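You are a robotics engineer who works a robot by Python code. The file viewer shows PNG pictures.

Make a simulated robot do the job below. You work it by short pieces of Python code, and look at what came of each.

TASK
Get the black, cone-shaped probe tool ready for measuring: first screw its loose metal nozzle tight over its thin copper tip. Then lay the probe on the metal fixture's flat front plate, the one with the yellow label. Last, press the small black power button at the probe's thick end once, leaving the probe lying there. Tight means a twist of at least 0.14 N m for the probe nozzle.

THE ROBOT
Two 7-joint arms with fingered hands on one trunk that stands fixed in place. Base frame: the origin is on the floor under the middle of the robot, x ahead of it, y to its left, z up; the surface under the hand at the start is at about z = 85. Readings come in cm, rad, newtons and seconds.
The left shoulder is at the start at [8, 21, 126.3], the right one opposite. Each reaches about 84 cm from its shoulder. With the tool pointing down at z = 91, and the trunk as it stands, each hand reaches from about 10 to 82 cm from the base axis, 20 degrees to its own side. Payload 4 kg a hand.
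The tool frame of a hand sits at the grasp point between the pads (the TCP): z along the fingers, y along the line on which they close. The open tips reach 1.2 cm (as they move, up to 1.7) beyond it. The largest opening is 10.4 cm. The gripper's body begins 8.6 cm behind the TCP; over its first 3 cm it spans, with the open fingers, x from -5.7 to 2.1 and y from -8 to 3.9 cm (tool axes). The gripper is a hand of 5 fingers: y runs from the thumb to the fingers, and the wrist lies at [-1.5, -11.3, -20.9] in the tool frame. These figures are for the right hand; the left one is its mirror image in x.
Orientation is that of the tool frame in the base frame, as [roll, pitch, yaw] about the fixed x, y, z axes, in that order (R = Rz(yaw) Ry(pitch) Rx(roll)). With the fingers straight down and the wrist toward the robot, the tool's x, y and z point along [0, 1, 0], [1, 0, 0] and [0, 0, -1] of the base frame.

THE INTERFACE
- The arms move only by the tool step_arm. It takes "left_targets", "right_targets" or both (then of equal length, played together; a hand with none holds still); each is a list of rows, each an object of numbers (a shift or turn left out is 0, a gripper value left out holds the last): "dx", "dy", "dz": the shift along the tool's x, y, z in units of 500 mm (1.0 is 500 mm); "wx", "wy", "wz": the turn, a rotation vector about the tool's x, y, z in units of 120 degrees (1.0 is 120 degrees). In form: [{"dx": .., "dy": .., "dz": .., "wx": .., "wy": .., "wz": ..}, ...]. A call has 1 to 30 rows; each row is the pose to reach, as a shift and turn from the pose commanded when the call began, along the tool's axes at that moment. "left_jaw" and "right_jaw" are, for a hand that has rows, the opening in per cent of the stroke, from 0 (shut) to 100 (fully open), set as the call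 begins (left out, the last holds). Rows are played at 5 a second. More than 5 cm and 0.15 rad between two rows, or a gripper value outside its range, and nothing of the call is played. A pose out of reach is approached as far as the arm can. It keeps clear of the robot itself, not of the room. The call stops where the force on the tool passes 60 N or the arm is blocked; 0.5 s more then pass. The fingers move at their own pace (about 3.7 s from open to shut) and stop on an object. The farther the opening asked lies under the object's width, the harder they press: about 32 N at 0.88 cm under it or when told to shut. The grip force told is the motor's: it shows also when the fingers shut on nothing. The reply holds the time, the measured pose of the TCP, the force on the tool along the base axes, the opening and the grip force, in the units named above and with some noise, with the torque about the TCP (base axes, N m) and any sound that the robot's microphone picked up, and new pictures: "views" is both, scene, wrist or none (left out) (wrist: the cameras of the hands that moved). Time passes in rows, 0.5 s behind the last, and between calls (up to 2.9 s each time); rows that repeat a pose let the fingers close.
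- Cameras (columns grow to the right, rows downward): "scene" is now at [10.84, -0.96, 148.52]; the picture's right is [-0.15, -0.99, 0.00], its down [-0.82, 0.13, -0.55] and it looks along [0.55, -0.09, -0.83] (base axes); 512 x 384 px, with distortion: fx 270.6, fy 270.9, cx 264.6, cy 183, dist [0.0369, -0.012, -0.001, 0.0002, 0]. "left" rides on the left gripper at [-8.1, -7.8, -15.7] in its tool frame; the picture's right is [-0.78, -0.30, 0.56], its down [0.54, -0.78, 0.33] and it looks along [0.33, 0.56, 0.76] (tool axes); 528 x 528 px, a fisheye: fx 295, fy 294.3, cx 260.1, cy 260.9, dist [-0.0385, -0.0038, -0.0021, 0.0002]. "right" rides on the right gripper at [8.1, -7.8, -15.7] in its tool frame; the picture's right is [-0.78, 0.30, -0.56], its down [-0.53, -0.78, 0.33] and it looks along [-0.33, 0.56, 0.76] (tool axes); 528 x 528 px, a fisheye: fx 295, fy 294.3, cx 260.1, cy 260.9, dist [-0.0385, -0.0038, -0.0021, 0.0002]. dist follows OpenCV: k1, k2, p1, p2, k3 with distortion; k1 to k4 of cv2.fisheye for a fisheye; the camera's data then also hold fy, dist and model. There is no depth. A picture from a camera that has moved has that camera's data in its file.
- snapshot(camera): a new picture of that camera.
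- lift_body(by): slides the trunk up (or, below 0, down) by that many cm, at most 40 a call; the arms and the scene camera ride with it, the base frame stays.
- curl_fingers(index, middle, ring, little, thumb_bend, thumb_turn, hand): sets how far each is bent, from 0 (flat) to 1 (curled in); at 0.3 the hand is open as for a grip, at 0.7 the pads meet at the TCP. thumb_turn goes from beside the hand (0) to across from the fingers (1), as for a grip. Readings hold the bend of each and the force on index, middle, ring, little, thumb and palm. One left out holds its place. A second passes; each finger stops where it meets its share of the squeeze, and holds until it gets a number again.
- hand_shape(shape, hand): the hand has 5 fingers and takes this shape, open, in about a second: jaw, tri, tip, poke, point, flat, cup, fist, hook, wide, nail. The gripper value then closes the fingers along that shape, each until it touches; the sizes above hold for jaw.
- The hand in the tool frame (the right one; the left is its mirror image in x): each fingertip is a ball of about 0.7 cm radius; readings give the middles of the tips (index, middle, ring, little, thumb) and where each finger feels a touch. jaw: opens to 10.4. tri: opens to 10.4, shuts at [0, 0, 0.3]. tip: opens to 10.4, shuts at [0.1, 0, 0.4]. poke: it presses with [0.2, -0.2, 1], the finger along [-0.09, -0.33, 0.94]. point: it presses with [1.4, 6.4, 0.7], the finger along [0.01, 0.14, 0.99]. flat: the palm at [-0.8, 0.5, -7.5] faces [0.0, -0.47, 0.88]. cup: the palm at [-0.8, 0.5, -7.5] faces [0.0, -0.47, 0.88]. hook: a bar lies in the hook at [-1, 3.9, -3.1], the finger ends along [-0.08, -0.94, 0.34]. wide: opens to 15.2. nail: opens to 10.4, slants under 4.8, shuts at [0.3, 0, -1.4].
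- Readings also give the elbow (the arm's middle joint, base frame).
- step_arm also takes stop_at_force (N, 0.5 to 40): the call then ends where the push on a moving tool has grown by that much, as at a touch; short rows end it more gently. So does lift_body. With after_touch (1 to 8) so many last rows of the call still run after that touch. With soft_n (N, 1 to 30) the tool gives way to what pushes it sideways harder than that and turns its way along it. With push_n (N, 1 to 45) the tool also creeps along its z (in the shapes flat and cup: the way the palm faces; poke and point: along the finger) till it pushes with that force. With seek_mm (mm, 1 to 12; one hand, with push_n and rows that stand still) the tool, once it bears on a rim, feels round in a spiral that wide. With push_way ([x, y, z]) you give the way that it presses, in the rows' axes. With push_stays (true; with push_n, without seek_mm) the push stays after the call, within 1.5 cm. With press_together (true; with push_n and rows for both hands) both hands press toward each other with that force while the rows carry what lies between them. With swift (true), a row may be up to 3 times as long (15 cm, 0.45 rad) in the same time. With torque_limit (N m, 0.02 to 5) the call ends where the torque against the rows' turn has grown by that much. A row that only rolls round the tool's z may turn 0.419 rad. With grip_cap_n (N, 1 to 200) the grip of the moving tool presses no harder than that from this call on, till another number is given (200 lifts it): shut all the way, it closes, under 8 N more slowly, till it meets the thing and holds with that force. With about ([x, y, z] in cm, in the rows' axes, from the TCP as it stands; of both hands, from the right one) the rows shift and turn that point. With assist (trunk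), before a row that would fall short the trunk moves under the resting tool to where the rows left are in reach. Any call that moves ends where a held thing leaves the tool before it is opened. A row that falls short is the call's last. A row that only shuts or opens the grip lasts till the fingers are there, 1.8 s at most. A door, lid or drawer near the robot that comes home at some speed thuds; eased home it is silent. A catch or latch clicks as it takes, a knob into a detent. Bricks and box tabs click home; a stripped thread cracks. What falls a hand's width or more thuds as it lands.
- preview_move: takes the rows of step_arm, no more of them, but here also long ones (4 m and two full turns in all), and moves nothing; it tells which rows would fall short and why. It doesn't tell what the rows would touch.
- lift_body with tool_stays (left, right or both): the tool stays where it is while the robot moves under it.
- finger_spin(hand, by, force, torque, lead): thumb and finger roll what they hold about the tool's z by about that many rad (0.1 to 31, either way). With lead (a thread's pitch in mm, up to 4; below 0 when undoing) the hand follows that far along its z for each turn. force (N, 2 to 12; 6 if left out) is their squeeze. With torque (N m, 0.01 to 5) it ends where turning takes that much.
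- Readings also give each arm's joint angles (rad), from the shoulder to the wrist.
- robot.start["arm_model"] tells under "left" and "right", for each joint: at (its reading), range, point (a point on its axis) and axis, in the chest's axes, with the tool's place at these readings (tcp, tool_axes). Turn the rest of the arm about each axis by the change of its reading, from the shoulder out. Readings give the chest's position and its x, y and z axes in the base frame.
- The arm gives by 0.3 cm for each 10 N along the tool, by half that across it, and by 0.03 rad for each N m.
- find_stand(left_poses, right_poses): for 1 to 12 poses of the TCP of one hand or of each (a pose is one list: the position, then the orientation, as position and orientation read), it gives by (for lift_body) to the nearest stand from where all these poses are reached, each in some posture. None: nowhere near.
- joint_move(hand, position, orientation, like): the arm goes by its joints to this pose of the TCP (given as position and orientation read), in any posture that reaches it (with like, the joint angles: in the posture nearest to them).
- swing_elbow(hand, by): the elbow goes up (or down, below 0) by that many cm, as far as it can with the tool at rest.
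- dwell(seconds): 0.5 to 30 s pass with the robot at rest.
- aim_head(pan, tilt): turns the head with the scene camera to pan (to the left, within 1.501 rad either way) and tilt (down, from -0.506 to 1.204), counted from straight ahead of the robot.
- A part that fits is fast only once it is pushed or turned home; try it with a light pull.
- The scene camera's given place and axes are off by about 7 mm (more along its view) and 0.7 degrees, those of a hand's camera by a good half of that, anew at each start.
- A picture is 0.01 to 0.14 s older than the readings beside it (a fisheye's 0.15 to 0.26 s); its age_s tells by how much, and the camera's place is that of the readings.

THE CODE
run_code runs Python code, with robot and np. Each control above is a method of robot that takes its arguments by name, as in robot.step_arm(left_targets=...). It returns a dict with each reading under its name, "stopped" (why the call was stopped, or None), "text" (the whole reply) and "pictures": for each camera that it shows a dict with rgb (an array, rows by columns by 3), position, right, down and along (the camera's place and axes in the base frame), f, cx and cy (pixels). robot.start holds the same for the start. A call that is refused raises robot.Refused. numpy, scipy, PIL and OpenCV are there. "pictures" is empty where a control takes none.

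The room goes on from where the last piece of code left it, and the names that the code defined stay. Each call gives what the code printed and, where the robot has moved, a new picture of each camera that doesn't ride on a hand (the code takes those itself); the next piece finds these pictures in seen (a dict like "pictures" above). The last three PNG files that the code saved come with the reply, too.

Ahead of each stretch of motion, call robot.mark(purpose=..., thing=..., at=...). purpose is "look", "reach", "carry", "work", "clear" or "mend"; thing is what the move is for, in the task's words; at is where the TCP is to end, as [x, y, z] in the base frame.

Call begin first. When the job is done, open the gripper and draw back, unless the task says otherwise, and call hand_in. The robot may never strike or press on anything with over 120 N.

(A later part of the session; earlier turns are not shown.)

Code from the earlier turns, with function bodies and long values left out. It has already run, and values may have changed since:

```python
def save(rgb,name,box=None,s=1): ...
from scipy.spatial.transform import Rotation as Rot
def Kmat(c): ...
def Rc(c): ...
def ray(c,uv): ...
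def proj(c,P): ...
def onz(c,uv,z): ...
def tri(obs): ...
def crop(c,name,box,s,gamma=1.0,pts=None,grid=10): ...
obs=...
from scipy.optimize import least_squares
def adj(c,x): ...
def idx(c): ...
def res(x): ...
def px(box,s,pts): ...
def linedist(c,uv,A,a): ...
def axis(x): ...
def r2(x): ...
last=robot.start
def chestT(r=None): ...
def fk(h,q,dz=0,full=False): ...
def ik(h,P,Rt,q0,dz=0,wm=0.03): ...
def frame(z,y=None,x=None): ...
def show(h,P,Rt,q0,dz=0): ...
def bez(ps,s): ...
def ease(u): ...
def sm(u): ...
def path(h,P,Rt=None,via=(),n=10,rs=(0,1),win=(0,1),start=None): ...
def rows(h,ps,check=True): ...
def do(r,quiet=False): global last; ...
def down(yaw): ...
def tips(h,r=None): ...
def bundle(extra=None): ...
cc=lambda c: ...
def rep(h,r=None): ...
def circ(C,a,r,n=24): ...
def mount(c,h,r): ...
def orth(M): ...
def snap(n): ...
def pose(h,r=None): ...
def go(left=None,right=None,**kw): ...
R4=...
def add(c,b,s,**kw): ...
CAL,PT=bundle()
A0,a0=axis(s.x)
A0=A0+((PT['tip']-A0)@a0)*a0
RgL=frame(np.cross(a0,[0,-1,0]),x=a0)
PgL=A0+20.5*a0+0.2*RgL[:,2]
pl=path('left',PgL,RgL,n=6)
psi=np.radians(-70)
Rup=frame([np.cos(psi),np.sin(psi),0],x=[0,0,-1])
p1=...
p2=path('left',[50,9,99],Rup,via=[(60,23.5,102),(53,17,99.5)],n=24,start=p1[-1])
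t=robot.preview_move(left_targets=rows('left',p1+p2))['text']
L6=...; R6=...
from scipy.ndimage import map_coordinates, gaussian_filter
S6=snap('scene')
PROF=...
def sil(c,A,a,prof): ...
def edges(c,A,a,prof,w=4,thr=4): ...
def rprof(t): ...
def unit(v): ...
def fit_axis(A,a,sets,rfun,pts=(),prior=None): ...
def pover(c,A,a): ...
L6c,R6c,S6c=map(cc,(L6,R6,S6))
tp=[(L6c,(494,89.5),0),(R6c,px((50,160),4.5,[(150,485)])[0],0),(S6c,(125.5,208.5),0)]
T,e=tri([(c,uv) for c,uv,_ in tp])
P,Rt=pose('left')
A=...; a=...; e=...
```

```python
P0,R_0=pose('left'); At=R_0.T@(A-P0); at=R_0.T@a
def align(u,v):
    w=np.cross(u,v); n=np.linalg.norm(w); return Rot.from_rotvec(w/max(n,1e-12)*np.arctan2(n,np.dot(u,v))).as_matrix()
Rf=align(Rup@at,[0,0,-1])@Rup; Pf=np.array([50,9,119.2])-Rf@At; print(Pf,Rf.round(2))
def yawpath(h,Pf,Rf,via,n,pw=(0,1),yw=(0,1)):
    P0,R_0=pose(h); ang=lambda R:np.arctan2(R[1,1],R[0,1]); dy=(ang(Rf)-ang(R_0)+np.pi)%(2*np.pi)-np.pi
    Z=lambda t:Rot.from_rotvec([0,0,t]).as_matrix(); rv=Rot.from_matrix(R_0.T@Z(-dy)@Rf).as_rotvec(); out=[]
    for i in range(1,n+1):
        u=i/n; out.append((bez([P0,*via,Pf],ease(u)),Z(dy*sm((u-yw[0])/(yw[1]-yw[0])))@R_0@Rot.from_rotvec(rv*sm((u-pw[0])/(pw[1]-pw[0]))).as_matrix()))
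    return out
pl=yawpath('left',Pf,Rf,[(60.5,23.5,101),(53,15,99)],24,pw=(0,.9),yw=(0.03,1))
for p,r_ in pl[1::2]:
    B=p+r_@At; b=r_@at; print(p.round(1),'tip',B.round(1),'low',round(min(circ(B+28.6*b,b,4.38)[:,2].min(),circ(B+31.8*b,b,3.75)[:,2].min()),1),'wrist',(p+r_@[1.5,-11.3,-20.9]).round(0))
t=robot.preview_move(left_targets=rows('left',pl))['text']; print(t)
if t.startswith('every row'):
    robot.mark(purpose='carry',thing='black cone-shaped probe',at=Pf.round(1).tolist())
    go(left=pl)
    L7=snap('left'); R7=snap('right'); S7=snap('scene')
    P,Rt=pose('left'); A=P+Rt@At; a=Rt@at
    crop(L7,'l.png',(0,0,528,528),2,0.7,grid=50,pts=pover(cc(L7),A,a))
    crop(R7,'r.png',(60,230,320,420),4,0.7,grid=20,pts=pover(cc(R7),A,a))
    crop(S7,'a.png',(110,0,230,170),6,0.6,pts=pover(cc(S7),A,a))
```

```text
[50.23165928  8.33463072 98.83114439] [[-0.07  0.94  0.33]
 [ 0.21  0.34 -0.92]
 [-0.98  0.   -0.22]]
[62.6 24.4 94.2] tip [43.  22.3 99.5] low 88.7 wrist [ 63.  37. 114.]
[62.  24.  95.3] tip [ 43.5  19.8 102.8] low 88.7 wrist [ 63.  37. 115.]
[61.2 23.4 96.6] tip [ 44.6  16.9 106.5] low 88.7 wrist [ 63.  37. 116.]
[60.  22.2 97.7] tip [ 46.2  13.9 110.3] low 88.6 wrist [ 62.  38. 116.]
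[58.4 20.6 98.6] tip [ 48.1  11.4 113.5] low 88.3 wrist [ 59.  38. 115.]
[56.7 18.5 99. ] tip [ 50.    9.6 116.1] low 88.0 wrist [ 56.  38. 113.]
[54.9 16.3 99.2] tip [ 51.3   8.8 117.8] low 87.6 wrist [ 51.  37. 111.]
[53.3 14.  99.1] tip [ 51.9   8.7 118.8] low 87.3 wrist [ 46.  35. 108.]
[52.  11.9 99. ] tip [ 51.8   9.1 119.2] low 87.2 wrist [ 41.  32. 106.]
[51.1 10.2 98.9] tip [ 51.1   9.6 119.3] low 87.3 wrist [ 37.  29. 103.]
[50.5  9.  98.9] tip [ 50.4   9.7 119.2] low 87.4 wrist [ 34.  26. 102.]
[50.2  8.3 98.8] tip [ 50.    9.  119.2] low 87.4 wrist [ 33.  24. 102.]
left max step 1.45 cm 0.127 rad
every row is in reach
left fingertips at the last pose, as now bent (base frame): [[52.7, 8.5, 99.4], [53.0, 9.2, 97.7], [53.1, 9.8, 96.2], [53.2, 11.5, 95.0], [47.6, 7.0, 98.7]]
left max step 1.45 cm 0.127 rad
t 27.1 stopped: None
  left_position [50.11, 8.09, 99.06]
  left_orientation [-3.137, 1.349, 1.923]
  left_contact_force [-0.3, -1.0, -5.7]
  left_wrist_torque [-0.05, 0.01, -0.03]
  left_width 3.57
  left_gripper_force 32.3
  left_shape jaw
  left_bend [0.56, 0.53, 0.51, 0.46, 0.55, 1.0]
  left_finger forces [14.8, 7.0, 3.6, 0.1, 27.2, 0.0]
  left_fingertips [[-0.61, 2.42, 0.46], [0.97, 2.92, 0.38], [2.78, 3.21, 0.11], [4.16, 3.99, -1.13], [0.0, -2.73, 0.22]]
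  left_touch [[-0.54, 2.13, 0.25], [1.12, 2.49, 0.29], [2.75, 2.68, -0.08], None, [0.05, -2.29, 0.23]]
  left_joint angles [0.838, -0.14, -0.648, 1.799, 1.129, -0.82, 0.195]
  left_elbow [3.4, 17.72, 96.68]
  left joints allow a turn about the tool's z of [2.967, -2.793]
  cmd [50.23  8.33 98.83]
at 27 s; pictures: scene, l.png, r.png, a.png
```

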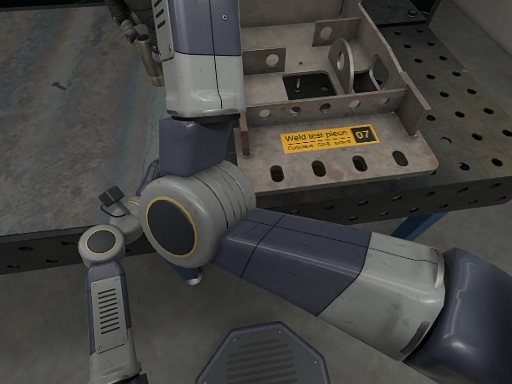

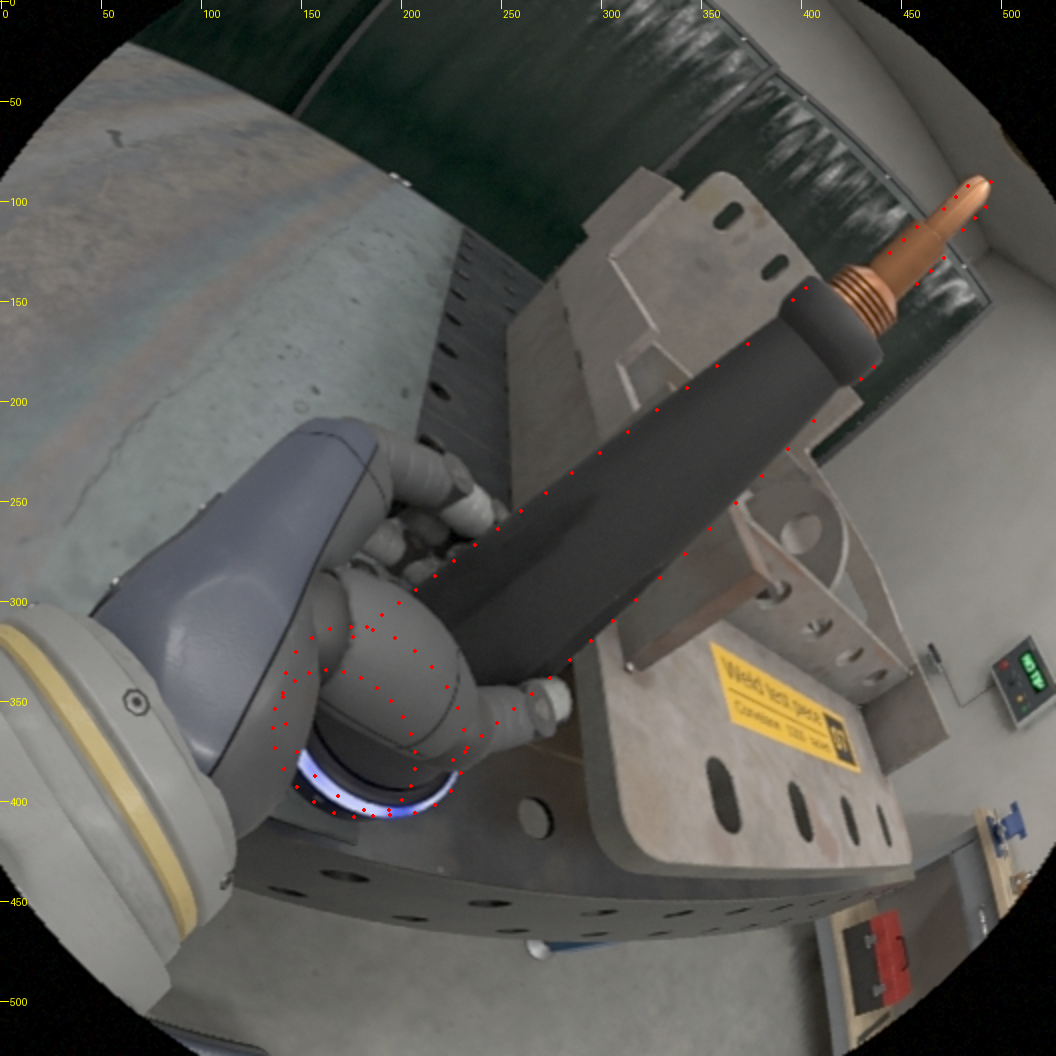

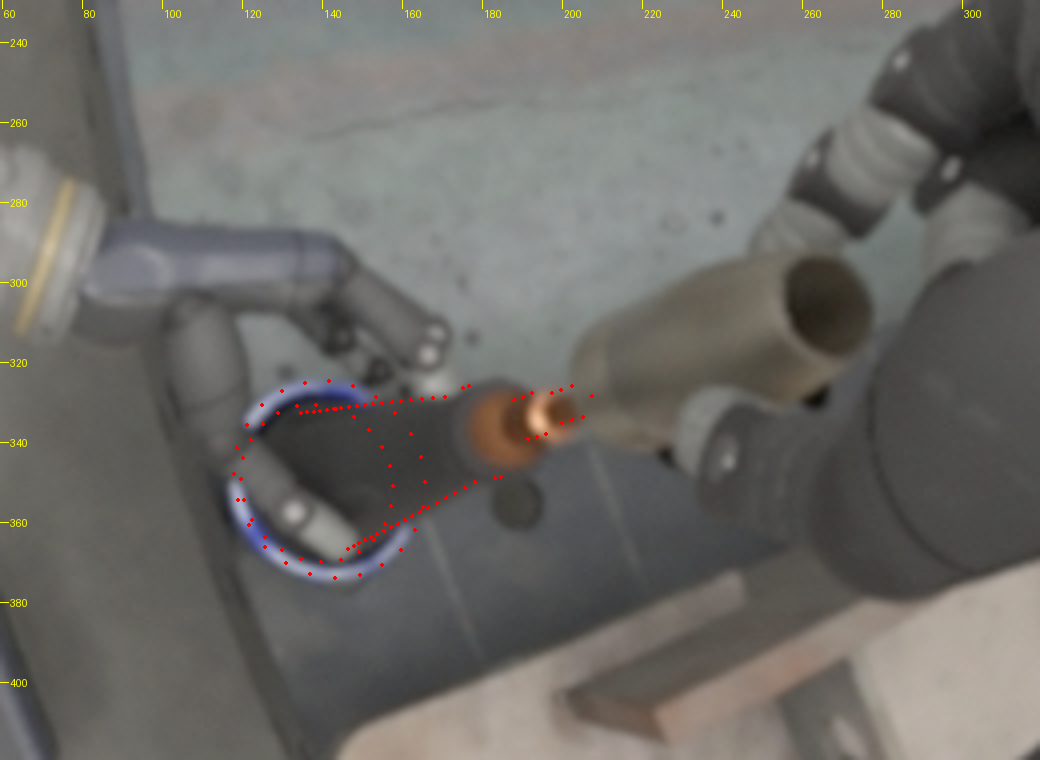

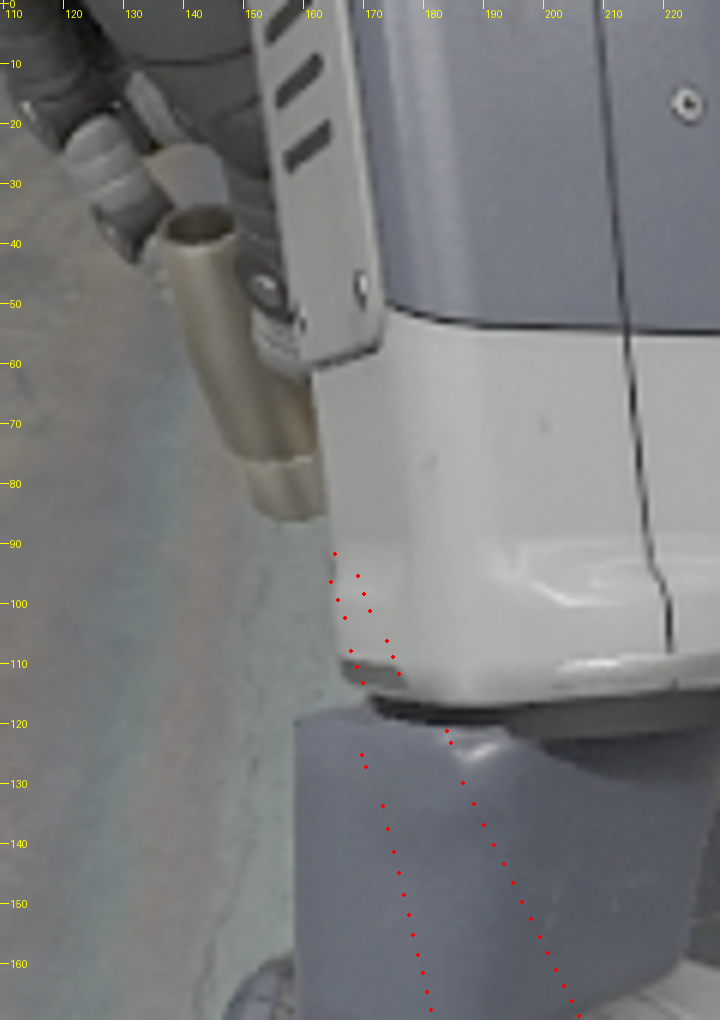

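```python
def snapavg(n,k=4):
    raw=[robot.snapshot(camera=n)['pictures'][n] for _ in range(k)]
    c=snap(n); c['rgb']=np.mean([r_['rgb'].astype(float) for r_ in raw]+[c['rgb']],0).round().astype(np.uint8)
    c['rawpos']=np.array([r_['position'] for r_ in raw]); c['rawR']=orth(np.mean([Rc(r_) for r_ in raw],0)); return c
L7=snapavg('left'); R7=snapavg('right'); S7=snapavg('scene')
for c in (L7,R7,S7): print(c['name'],np.round(c['position'],2),c['rawpos'].tolist(),Rot.from_matrix(c['rawR']@Rc(c).T).as_rotvec().round(4))
Pr,Rr=pose('right')
def nover(c,N,n): return proj(c,np.r_[circ(N,n,0.98),circ(N+6.6*n,n,1.25),circ(N,n,0.76)])
crop(S7,'a.png',(110,15,180,100),11,0.6,pts=np.r_[nover(cc(S7),Pr-1.5*Rr[:,2],Rr[:,2]),proj(cc(S7),tips('right')[[0,4]])])
crop(R7,'r.png',(165,280,290,360),8,0.6)
crop(L7,'l.png',(430,50,528,150),9,0.6)
```

```text
left [ 38.27  18.37 110.19] [[38.29, 18.37, 110.29], [38.29, 18.37, 110.29], [38.29, 18.37, 110.29], [38.29, 18.37, 110.29]] [-0.0017  0.0044 -0.0021]
right [ 38.76   9.21 142.2 ] [[38.92, 9.19, 142.29], [38.92, 9.19, 142.29], [38.92, 9.19, 142.29], [38.92, 9.19, 142.29]] [ 0.003   0.0056 -0.0015]
scene [ 10.85  -1.03 148.46] [[10.85, -1.03, 148.46], [10.85, -1.03, 148.46], [10.85, -1.03, 148.46], [10.85, -1.03, 148.46]] [0. 0. 0.]
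at 27 s; pictures: a.png, r.png, l.png
```

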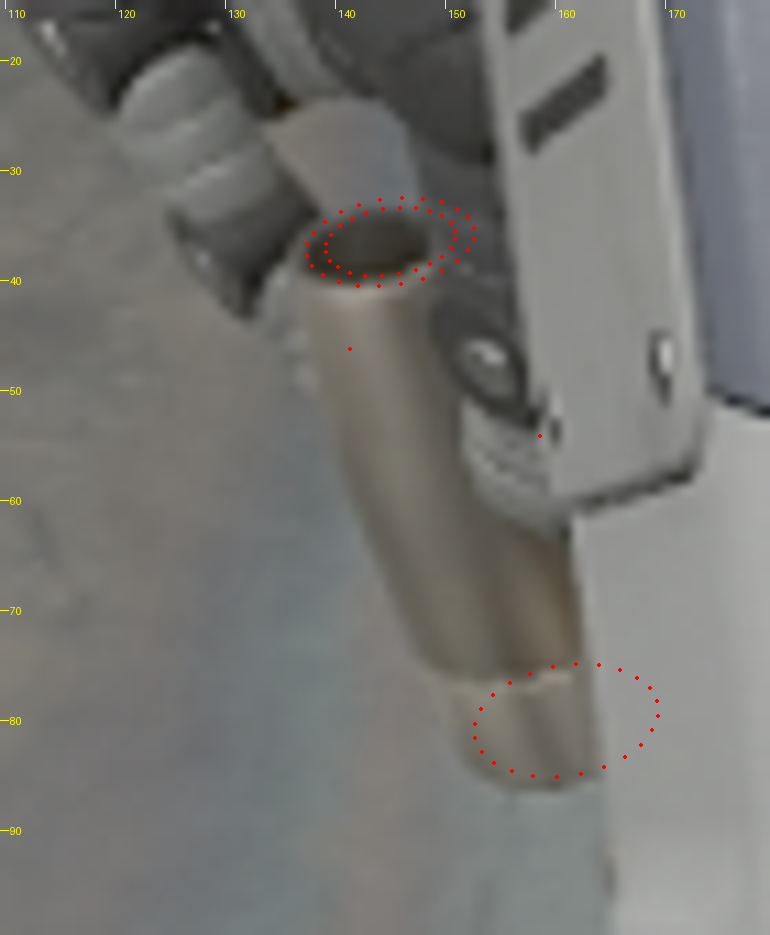

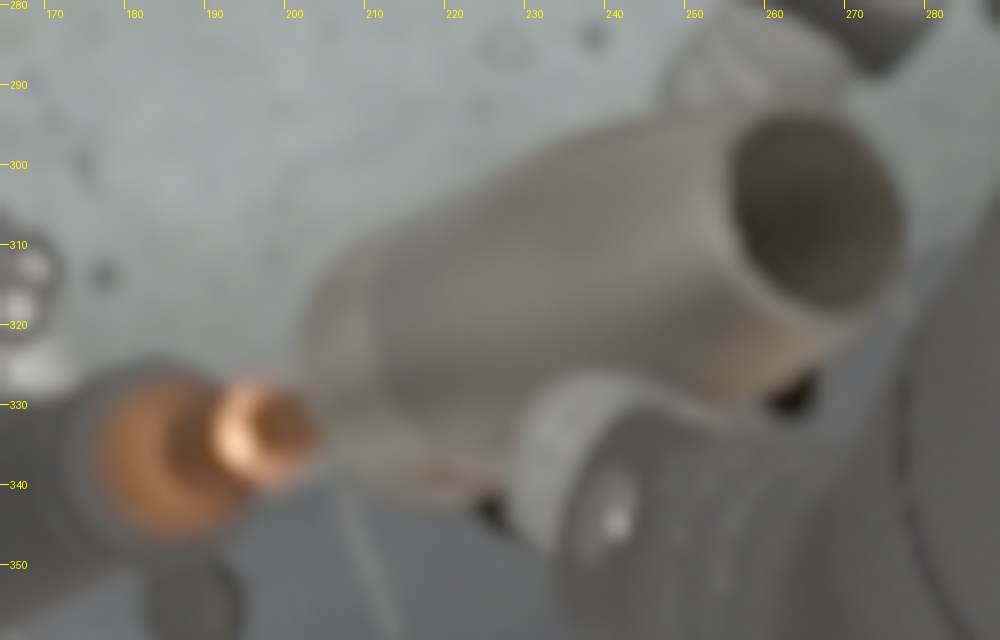

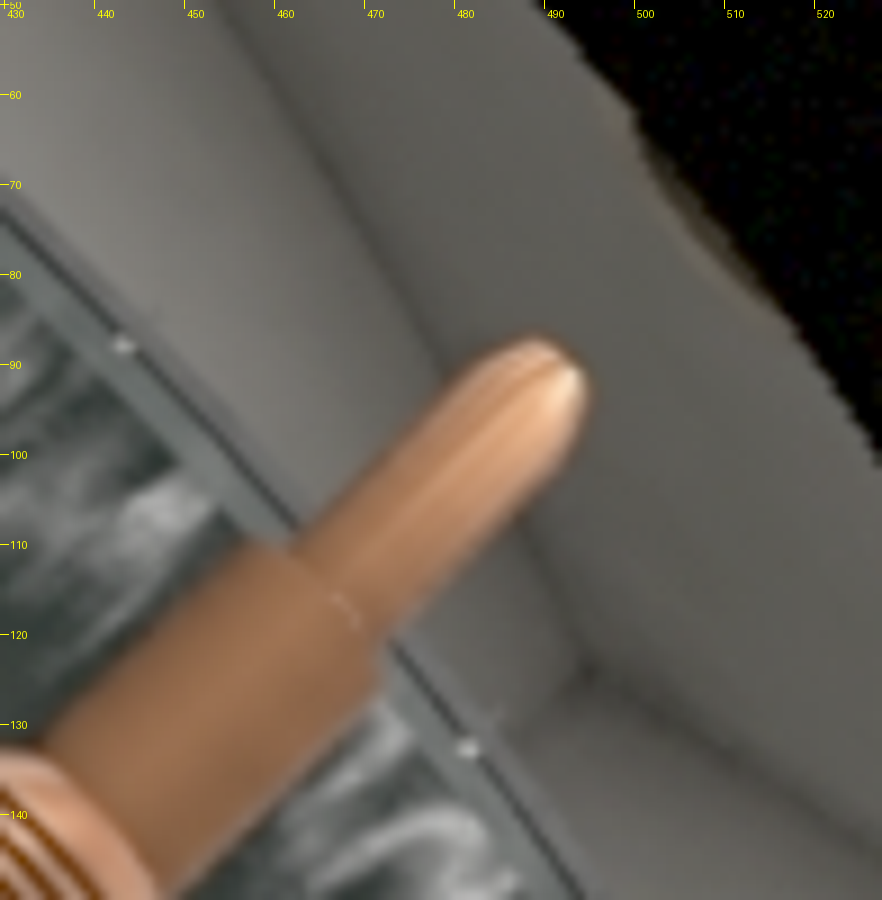

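```python
ks=['weld','label_nr','label_nl','label_fl','label_fr','slot1','slot2','slot3','slot4','s2','s3','h1','h2','ribtop']
print(dict(zip(ks,proj(cc(L7),[PT[k] for k in ks]).round(1).tolist())))
crop(L7,'l.png',(300,280,460,440),6.5,0.8)
crop(L7,'l2.png',(130,160,250,240),7,0.8)
crop(R7,'r.png',(105,310,215,385),9,0.6)
```

```text
{'weld': [315.9, 334.7], 'label_nr': [431.2, 387.0], 'label_nl': [366.3, 361.2], 'label_fl': [355.9, 320.5], 'label_fr': [422.2, 358.7], 'slot1': [362.7, 398.1], 'slot2': [400.9, 406.2], 'slot3': [425.5, 410.4], 'slot4': [442.4, 413.2], 's2': [157.5, 196.1], 's3': [150.3, 204.5], 'h1': [215.6, 224.4], 'h2': [210.0, 262.4], 'ribtop': [379.1, 286.6]}
at 27 s; pictures: l.png, l2.png, r.png
```

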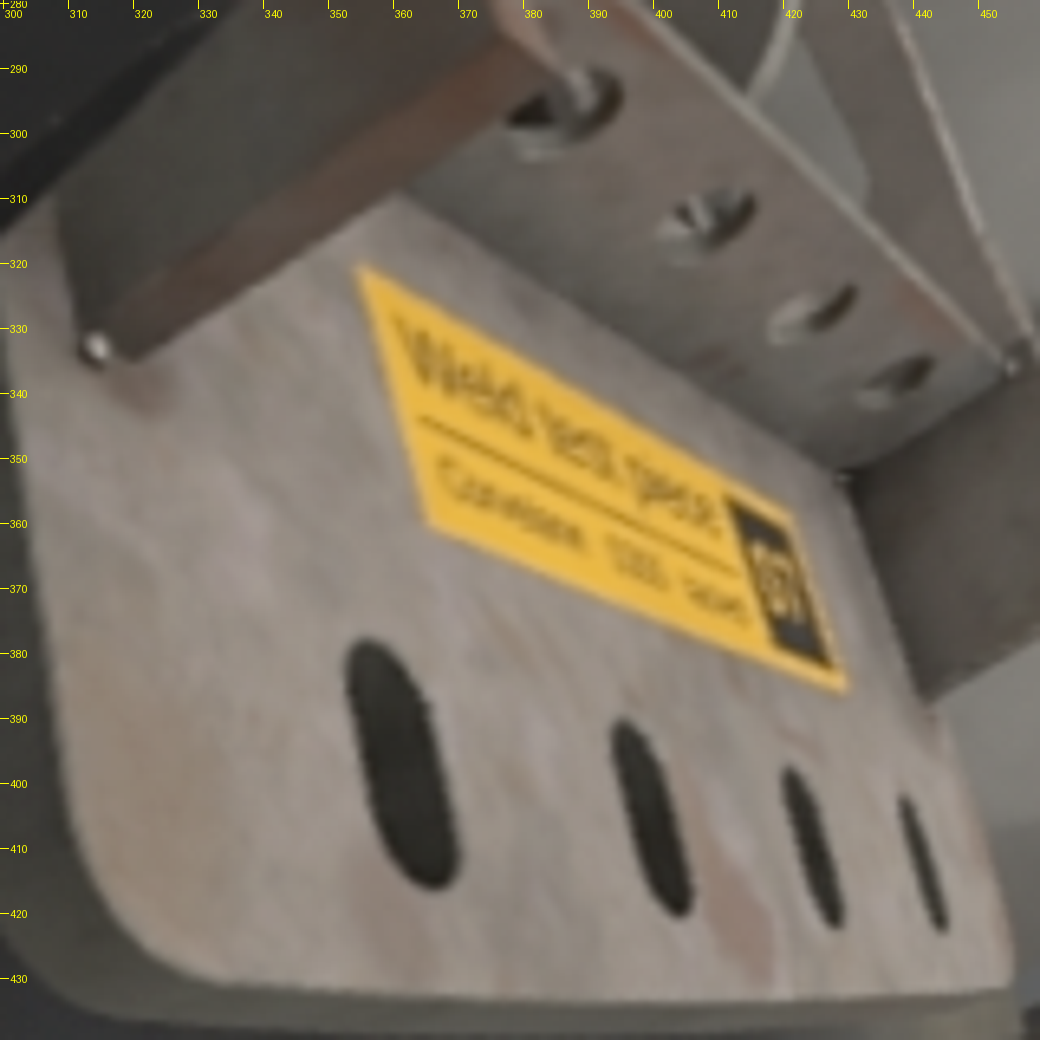

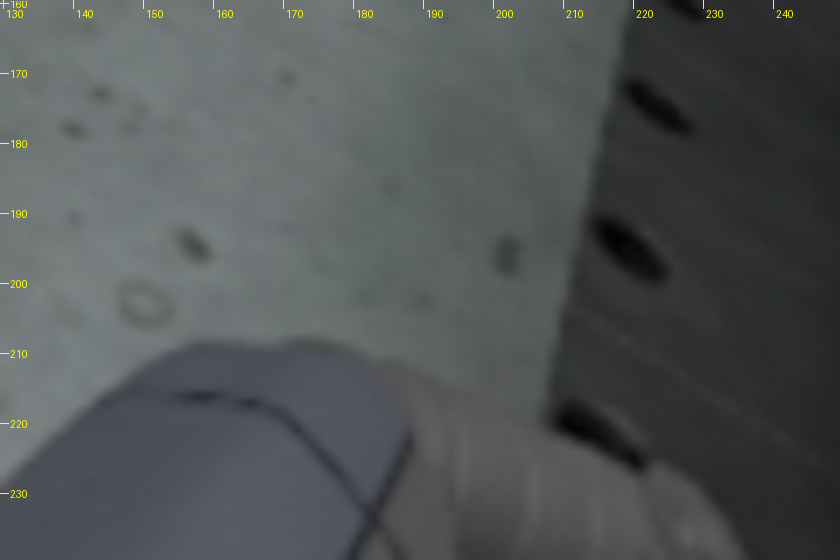

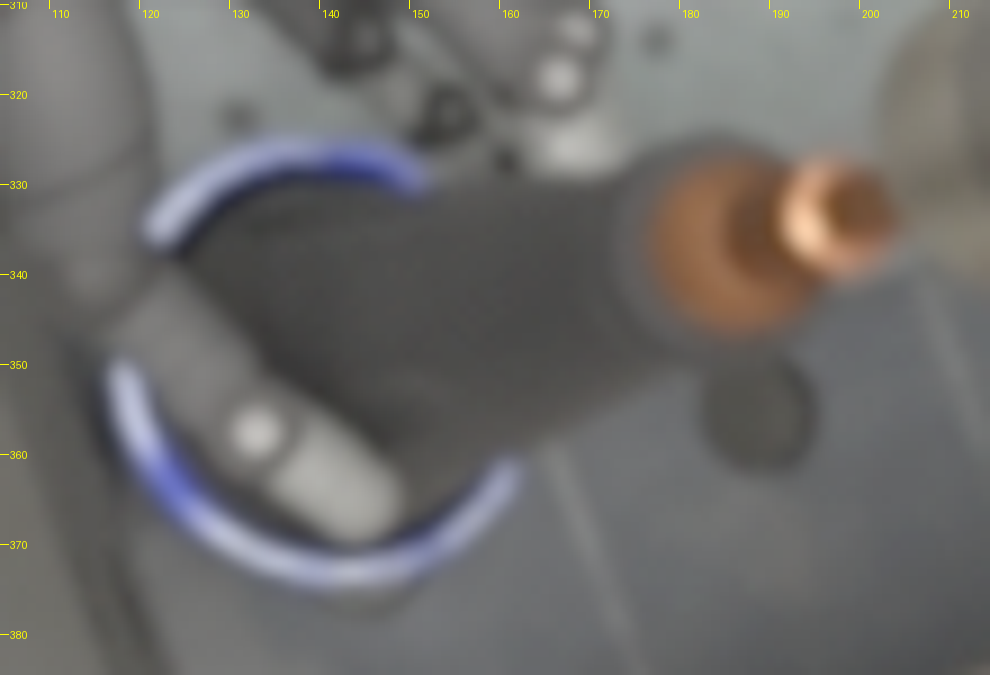

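```python
add(L7,(300,280),6.5,weld=(95,353),label_fl=(356,262),label_nl=(428,528),label_fr=(793,513),label_nr=(849,694),slot1=(402,764),slot2=(652,818),slot3=(813,847),slot4=(924,864))
add(L7,(130,160),7,s2=(194,247),s3=(145,304))
R4f=dict(R4)
def bundle():
    keys=list(obs); names=['scene','left','right']; views=[]
    for k in keys:
        for c,uv in obs[k]:
            if not any(c is v for v in views): views.append(c)
    nv=len(views); ob=[[(j,uv) for j,k in enumerate(keys) for c,uv in obs[k] if c is v] for v in views]
    def cams_(x): return [adj(v,x[6*names.index(v['name']):][:6]+x[18+6*i:][:6]) for i,v in enumerate(views)]
    def res(x):
        cs=cams_(x); P=x[18+6*nv:].reshape(-1,3); r=[]
        for c,o in zip(cs,ob): r+=list(((proj(c,P[[j for j,_ in o]])-np.array([u for _,u in o]))/0.5).ravel())
        for i,s in enumerate([1,.55,.55]): r+=list(x[6*i:6*i+3]/(np.array([.4,.4,.7])*s))+list(x[6*i+3:6*i+6]/(0.008*s))
        for i in range(nv):
            k=0.3 if views[i]['name']=='scene' else 1
            r+=list(x[18+6*i:][:3]/(0.12*k))+list(x[21+6*i:][:3]/(0.004*k))
        for grp in (('s1','s2','s3','s4'),('h1','h2','h3','h4'),('slot1','slot2','slot3','slot4','label_nl','label_nr','label_fl','label_fr')):
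            zs=np.array([P[keys.index(k)][2] for k in grp]); r+=list((zs-zs.mean())/(0.03 if len(grp)<5 else 0.15))
        return np.array(r)
    x0=np.r_[np.zeros(18+6*nv),np.concatenate([tri(obs[k])[0] for k in keys])]
    sol=least_squares(res,x0,loss='soft_l1'); print(sol.cost); print(sol.x[:18+6*nv].reshape(-1,6).round(4))
    for v,c in zip(views,cams_(sol.x)): v['fit']={k:c[k] for k in ('position','right','down','along')}
    return {n:sol.x[6*i:6*i+6] for i,n in enumerate(names)},dict(zip(keys,sol.x[18+6*nv:].reshape(-1,3)))
CAL,PT=bundle()
print({k:v.round(2).tolist() for k,v in PT.items()})
def cf(c,ref=None): return {**c,**(ref or c)['fit']}
Lc,Rcc=cf(L7),cf(R7,R4)
tp=[(Lc,(492.2,89.6),-0.05),(Lc,(464.5,117.3),2.6),(Rcc,(197.2,333.4),2.6),(Rcc,(186.6,336.9),5.35),(Rcc,(140.7,349.9),28.6)]
P,Rt=pose('left'); A=P+Rt@At; a=Rt@at
for w in (5,3):
    sets=[(Lc,edges(Lc,A,a,[p for p in PROF if p[0]<18],w))]
    A,a,e=fit_axis(A,a,sets,rprof,tp); print(A.round(2),a.round(3),e)
print([np.linalg.norm(np.cross(A+t*a-ray(c,uv)[0],ray(c,uv)[1])).round(2) for c,uv,t in tp])
# nozzle in the right camera's own tool frame
Rn=cc(R7); Pr,Rr=pose('right')
for nm,uv,z in (('top',(266.6,306.0),-1.5),('bot',(217.0,325.3),5.1)):
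    q=onz(Rn,uv,Pr[2]-z); print(nm,'tool',(Rr.T@(q-Pr)).round(2),'world(fit cam)',(Rcc['position']+Rc(Rcc)@Rc(Rn).T@(q-Rn['position'])).round(2))
print('top with scene',tri([(Rcc,(266.6,306.0)),(cc(S7),(143.0,36.9))]))
print('bot with scene',tri([(Rcc,(217,325.3)),(cc(S7),(159.3,81.2))]))
crop(R7,'r.png',(105,280,290,385),5.5,0.6,pts=np.r_[pover(Rcc,A,a),proj(Rcc,np.r_[circ(A+2.6*a,a,.55),circ(A+5.35*a,a,.88)]),nover(Rn,Pr-1.5*Rr[:,2],Rr[:,2])])
crop(L7,'l.png',(120,70,528,430),2.5,0.7,grid=50,pts=pover(Lc,A,a))
```

```text
15.632138585638856
[[-0.0276 -0.2833  0.9619 -0.003   0.0009 -0.0048]
 [ 0.3039  0.1414 -0.5573 -0.0033  0.0017 -0.0026]
 [ 0.1929  0.1055  0.1894  0.0001  0.0007  0.0013]
 [-0.001   0.0018  0.0043 -0.0004 -0.0002 -0.0001]
 [ 0.0221  0.0112 -0.0062 -0.0008  0.0002 -0.0008]
 [ 0.0106  0.0239  0.0027  0.0003  0.0013  0.0006]
 [ 0.021   0.0008 -0.0281 -0.0019 -0.0002 -0.0018]
 [ 0.0008 -0.0037 -0.0028  0.0003  0.0002  0.    ]
 [-0.0031  0.0662 -0.0281 -0.0003  0.0007 -0.0007]
 [ 0.0029  0.0165 -0.0038  0.0001 -0.0011  0.0006]
 [ 0.0465 -0.0498  0.0519  0.0003  0.001   0.0011]]
{'weld': [54.82, -2.74, 94.95], 'label_nr': [54.48, -38.11, 94.72], 'slot3': [48.74, -30.63, 94.65], 'slot4': [48.71, -41.02, 94.65], 'corner': [65.32, -0.84, 94.63], 'h1': [80.09, 5.12, 84.67], 'h2': [70.1, 5.13, 84.67], 'h3': [60.06, 5.09, 84.67], 'h4': [50.01, 5.07, 84.67], 'ribtop': [55.1, -2.56, 103.48], 'noz': [58.02, 13.07, 91.79], 'button': [73.32, 25.14, 93.64], 'tip': [43.83, 25.09, 85.75], 's1': [52.91, 17.92, 85.16], 's2': [77.52, 16.46, 85.16], 's3': [74.54, 16.85, 85.17], 's4': [50.54, 14.64, 85.16], 'label_fl': [61.16, -12.97, 94.73], 'label_nl': [54.43, -12.95, 94.71], 'slot1': [48.7, -9.92, 94.66], 'slot2': [48.72, -20.28, 94.65], 'label_fr': [61.19, -38.16, 94.8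]}
[ 50.08   9.01 118.99] [-0.015  0.003 -1.   ] 0.06492006166192821
[ 50.08   9.03 118.98] [-0.015  0.003 -1.   ] 0.04830468855956044
[np.float64(0.1), np.float64(0.1), np.float64(0.09), np.float64(0.11), np.float64(0.02)]
top tool [ 0.17  0.1  -1.5 ] world(fit cam) [ 49.93   9.18 127.99]
bot tool [ 0.22 -0.11  5.1 ] world(fit cam) [ 49.74   9.08 121.39]
top with scene (array([ 49.91,   9.24, 127.95]), [0.08, 0.08])
bot with scene (array([ 49.68,   9.18, 121.4 ]), [0.12, 0.12])
at 27 s; pictures: r.png, l.png
```

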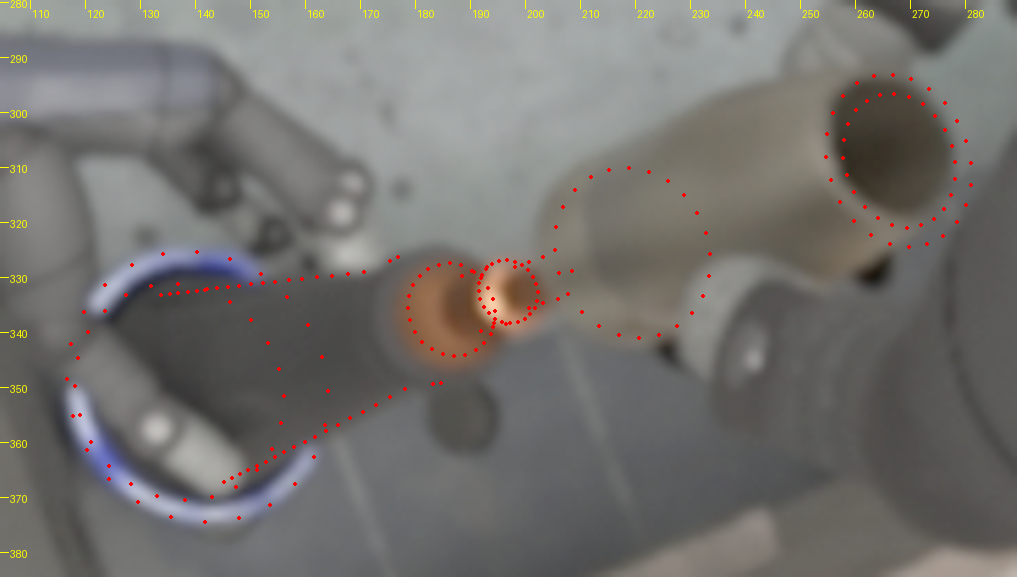

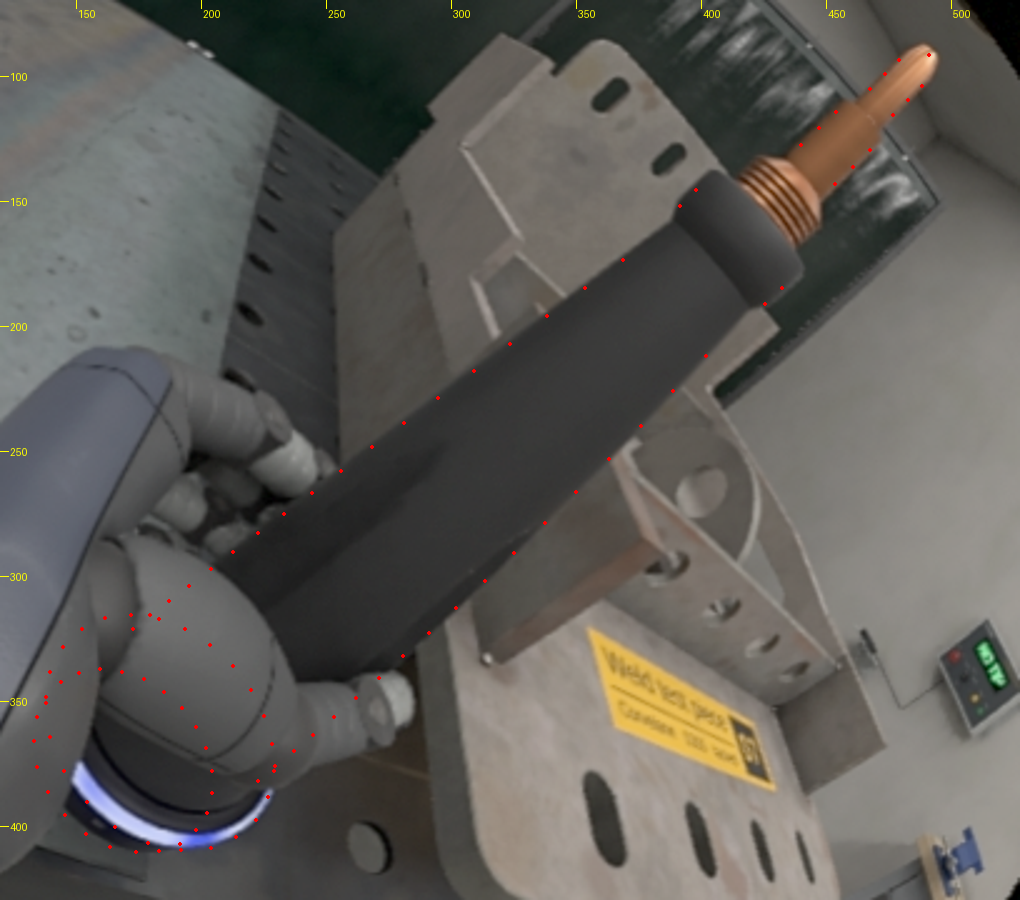

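```python
Ap,ap=A.copy(),a.copy()
robot.mark(purpose='carry',thing='metal nozzle, over the copper tip',at=[50.25,8.85,118.7])
go(right=path('right',[50.27,8.86,122.3],via=[(50.27,8.86,125.5),(50.27,8.86,124)],n=6),stop_at_force=3)
print(last['left_contact_force'],last['left_wrist_torque'])
L8=snapavg('left'); R8=snapavg('right')
crop(L8,'l.png',(390,50,528,200),7,0.6)
crop(R8,'r.png',(105,280,290,385),5.5,0.6)
```

```text
right max step 1.03 cm 0.000 rad
resync right
t 29.1 stopped: stopped in row 5 (right hand): the force on the tool changed by as much as was asked; the commanded pose now lies on the row's line, as far along as the tool got
  right_position [50.37, 8.84, 124.15]
  right_orientation [-3.14, -0.003, 2.355]
  right_contact_force [0.3, 0.5, 0.0]
  right_wrist_torque [-0.01, 0.02, -0.01]
  right_width 2.07
  right_gripper_force 12.5
  right_shape tip
  right_bend [0.62, 1.0, 1.0, 1.0, 0.63, 1.0]
  right_finger forces [10.9, 0.0, 0.0, 0.1, 11.1, 0.1]
  right_fingertips [[0.07, 1.75, 0.41], [-0.83, -0.19, -5.73], [-2.59, -0.37, -6.54], [-3.64, -0.47, -7.07], [0.02, -1.79, 0.28]]
  right_touch [[0.02, 1.29, 0.36], None, None, None, [0.03, -1.29, 0.38]]
  right_joint angles [-0.904, 1.452, 0.567, 1.33, -0.506, -1.972, -0.541]
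  right_elbow [25.45, 2.99, 120.96]
  right joints allow a turn about the tool's z of [1.745, -0.698]
  cmd [ 50.37   8.84 124.15]
[-0.5, -0.2, -7.2] [-0.05, 0.02, -0.02]
at 29 s; pictures: scene, l.png, r.png
```

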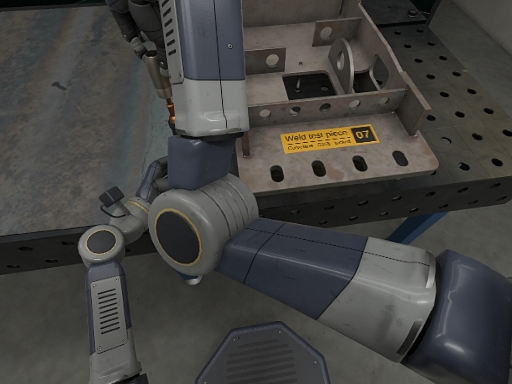

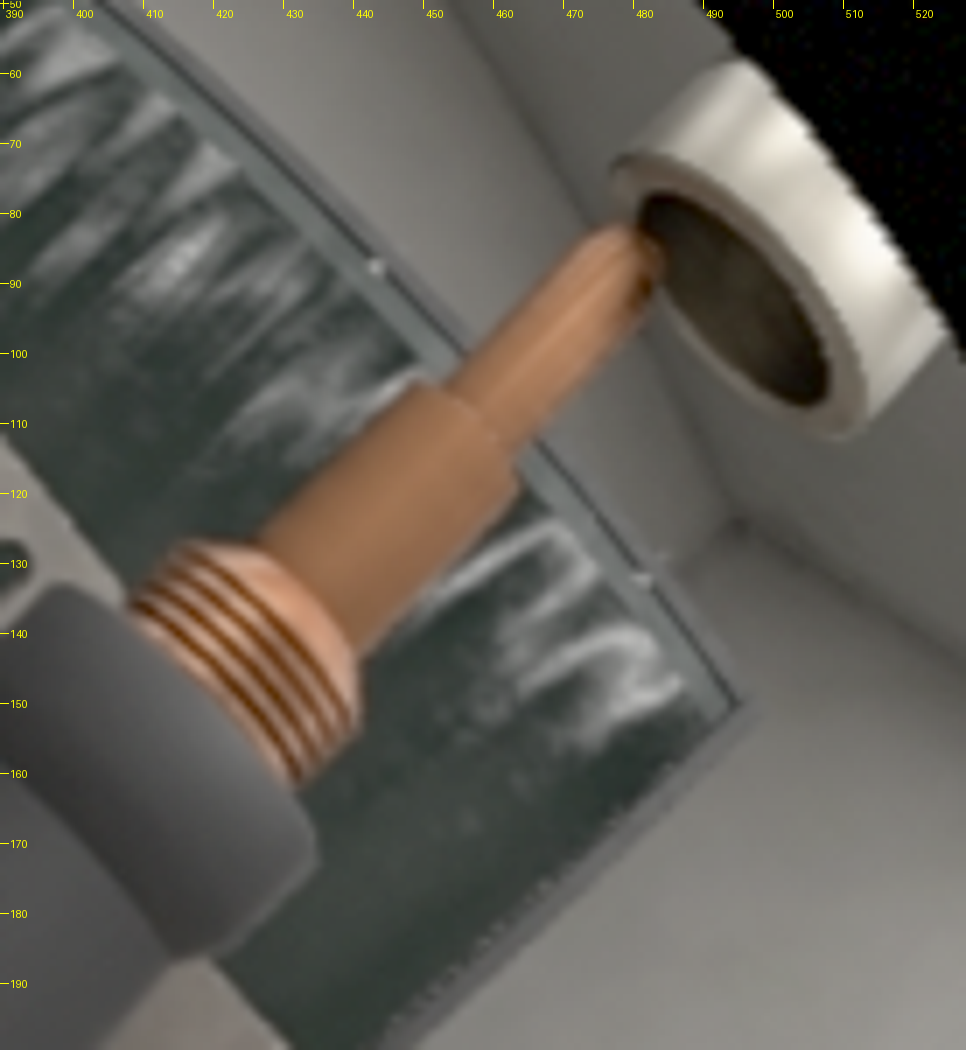

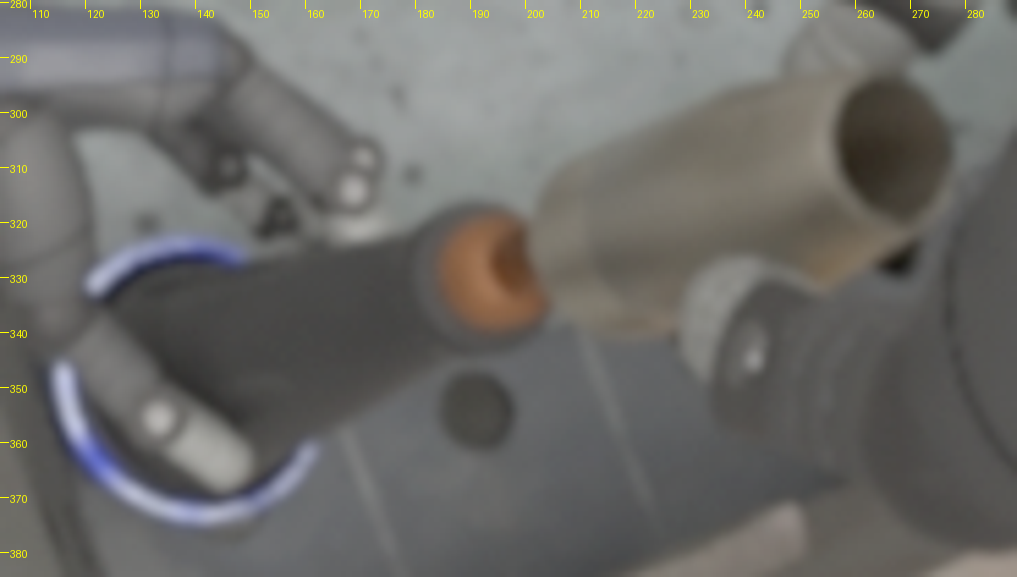

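```python
print(last['text'])
S8=snapavg('scene')
crop(S8,'a.png',(130,40,200,140),10,0.6)
crop(L8,'l.png',(455,50,528,125),13,0.6,grid=5)
crop(R8,'r.png',(170,285,285,355),9,0.6)
```

```text
time_s: 29.1
left_position: [50.14, 8.09, 98.86]
left_orientation: [-3.13, 1.348, 1.929]
left_contact_force: [-0.5, -0.2, -7.2]
left_wrist_torque: [-0.05, 0.02, -0.02]
left_width: 3.57
left_gripper_force: 32.0
left_shape: jaw
left_bend: [0.56, 0.54, 0.52, 0.46, 0.55, 1.0]
left_finger forces: [14.2, 7.8, 3.5, 0.0, 27.1, 0.0]
left_fingertips: [[-0.61, 2.42, 0.46], [1.1, 2.85, 0.4], [2.76, 3.03, 0.0], [4.16, 3.99, -1.13], [-0.11, -2.84, 0.25]]
left_touch: [[-0.52, 2.08, 0.21], [1.24, 2.45, 0.23], [2.78, 2.58, -0.07], -, [-0.01, -2.4, 0.05]]
left_joint angles: [0.838, -0.14, -0.646, 1.796, 1.133, -0.824, 0.19]
left_elbow: [3.14, 17.48, 96.75]
right_position: [50.37, 8.84, 124.15]
right_orientation: [-3.14, -0.003, 2.355]
right_contact_force: [0.3, 0.5, 0.0]
right_wrist_torque: [-0.01, 0.02, -0.01]
right_width: 2.07
right_gripper_force: 12.5
right_shape: tip
right_bend: [0.62, 1.0, 1.0, 1.0, 0.63, 1.0]
right_finger forces: [10.9, 0.0, 0.0, 0.1, 11.1, 0.1]
right_fingertips: [[0.07, 1.75, 0.41], [-0.83, -0.19, -5.73], [-2.59, -0.37, -6.54], [-3.64, -0.47, -7.07], [0.02, -1.79, 0.28]]
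right_touch: [[0.02, 1.29, 0.36], -, -, -, [0.03, -1.29, 0.38]]
right_joint angles: [-0.904, 1.452, 0.567, 1.33, -0.506, -1.972, -0.541]
right_elbow: [25.45, 2.99, 120.96]
right joints allow a turn about the tool's z of: [1.745, -0.698]
trunk travel left (down, up): [-63.8, 20.2]
chest position: [0.36, 0.15, 126.16]
chest axes: [[1.0, 0.0, -0.0028], [0.0, 1.0, -0.0009], [0.0028, 0.0009, 1.0]]
head pan, tilt: [-0.154, 0.983]
stopped in row 5 (right hand): the force on the tool changed by as much as was asked; the commanded pose now lies on the row's line, as far along as the tool got
at 29 s; pictures: a.png, l.png, r.png
```

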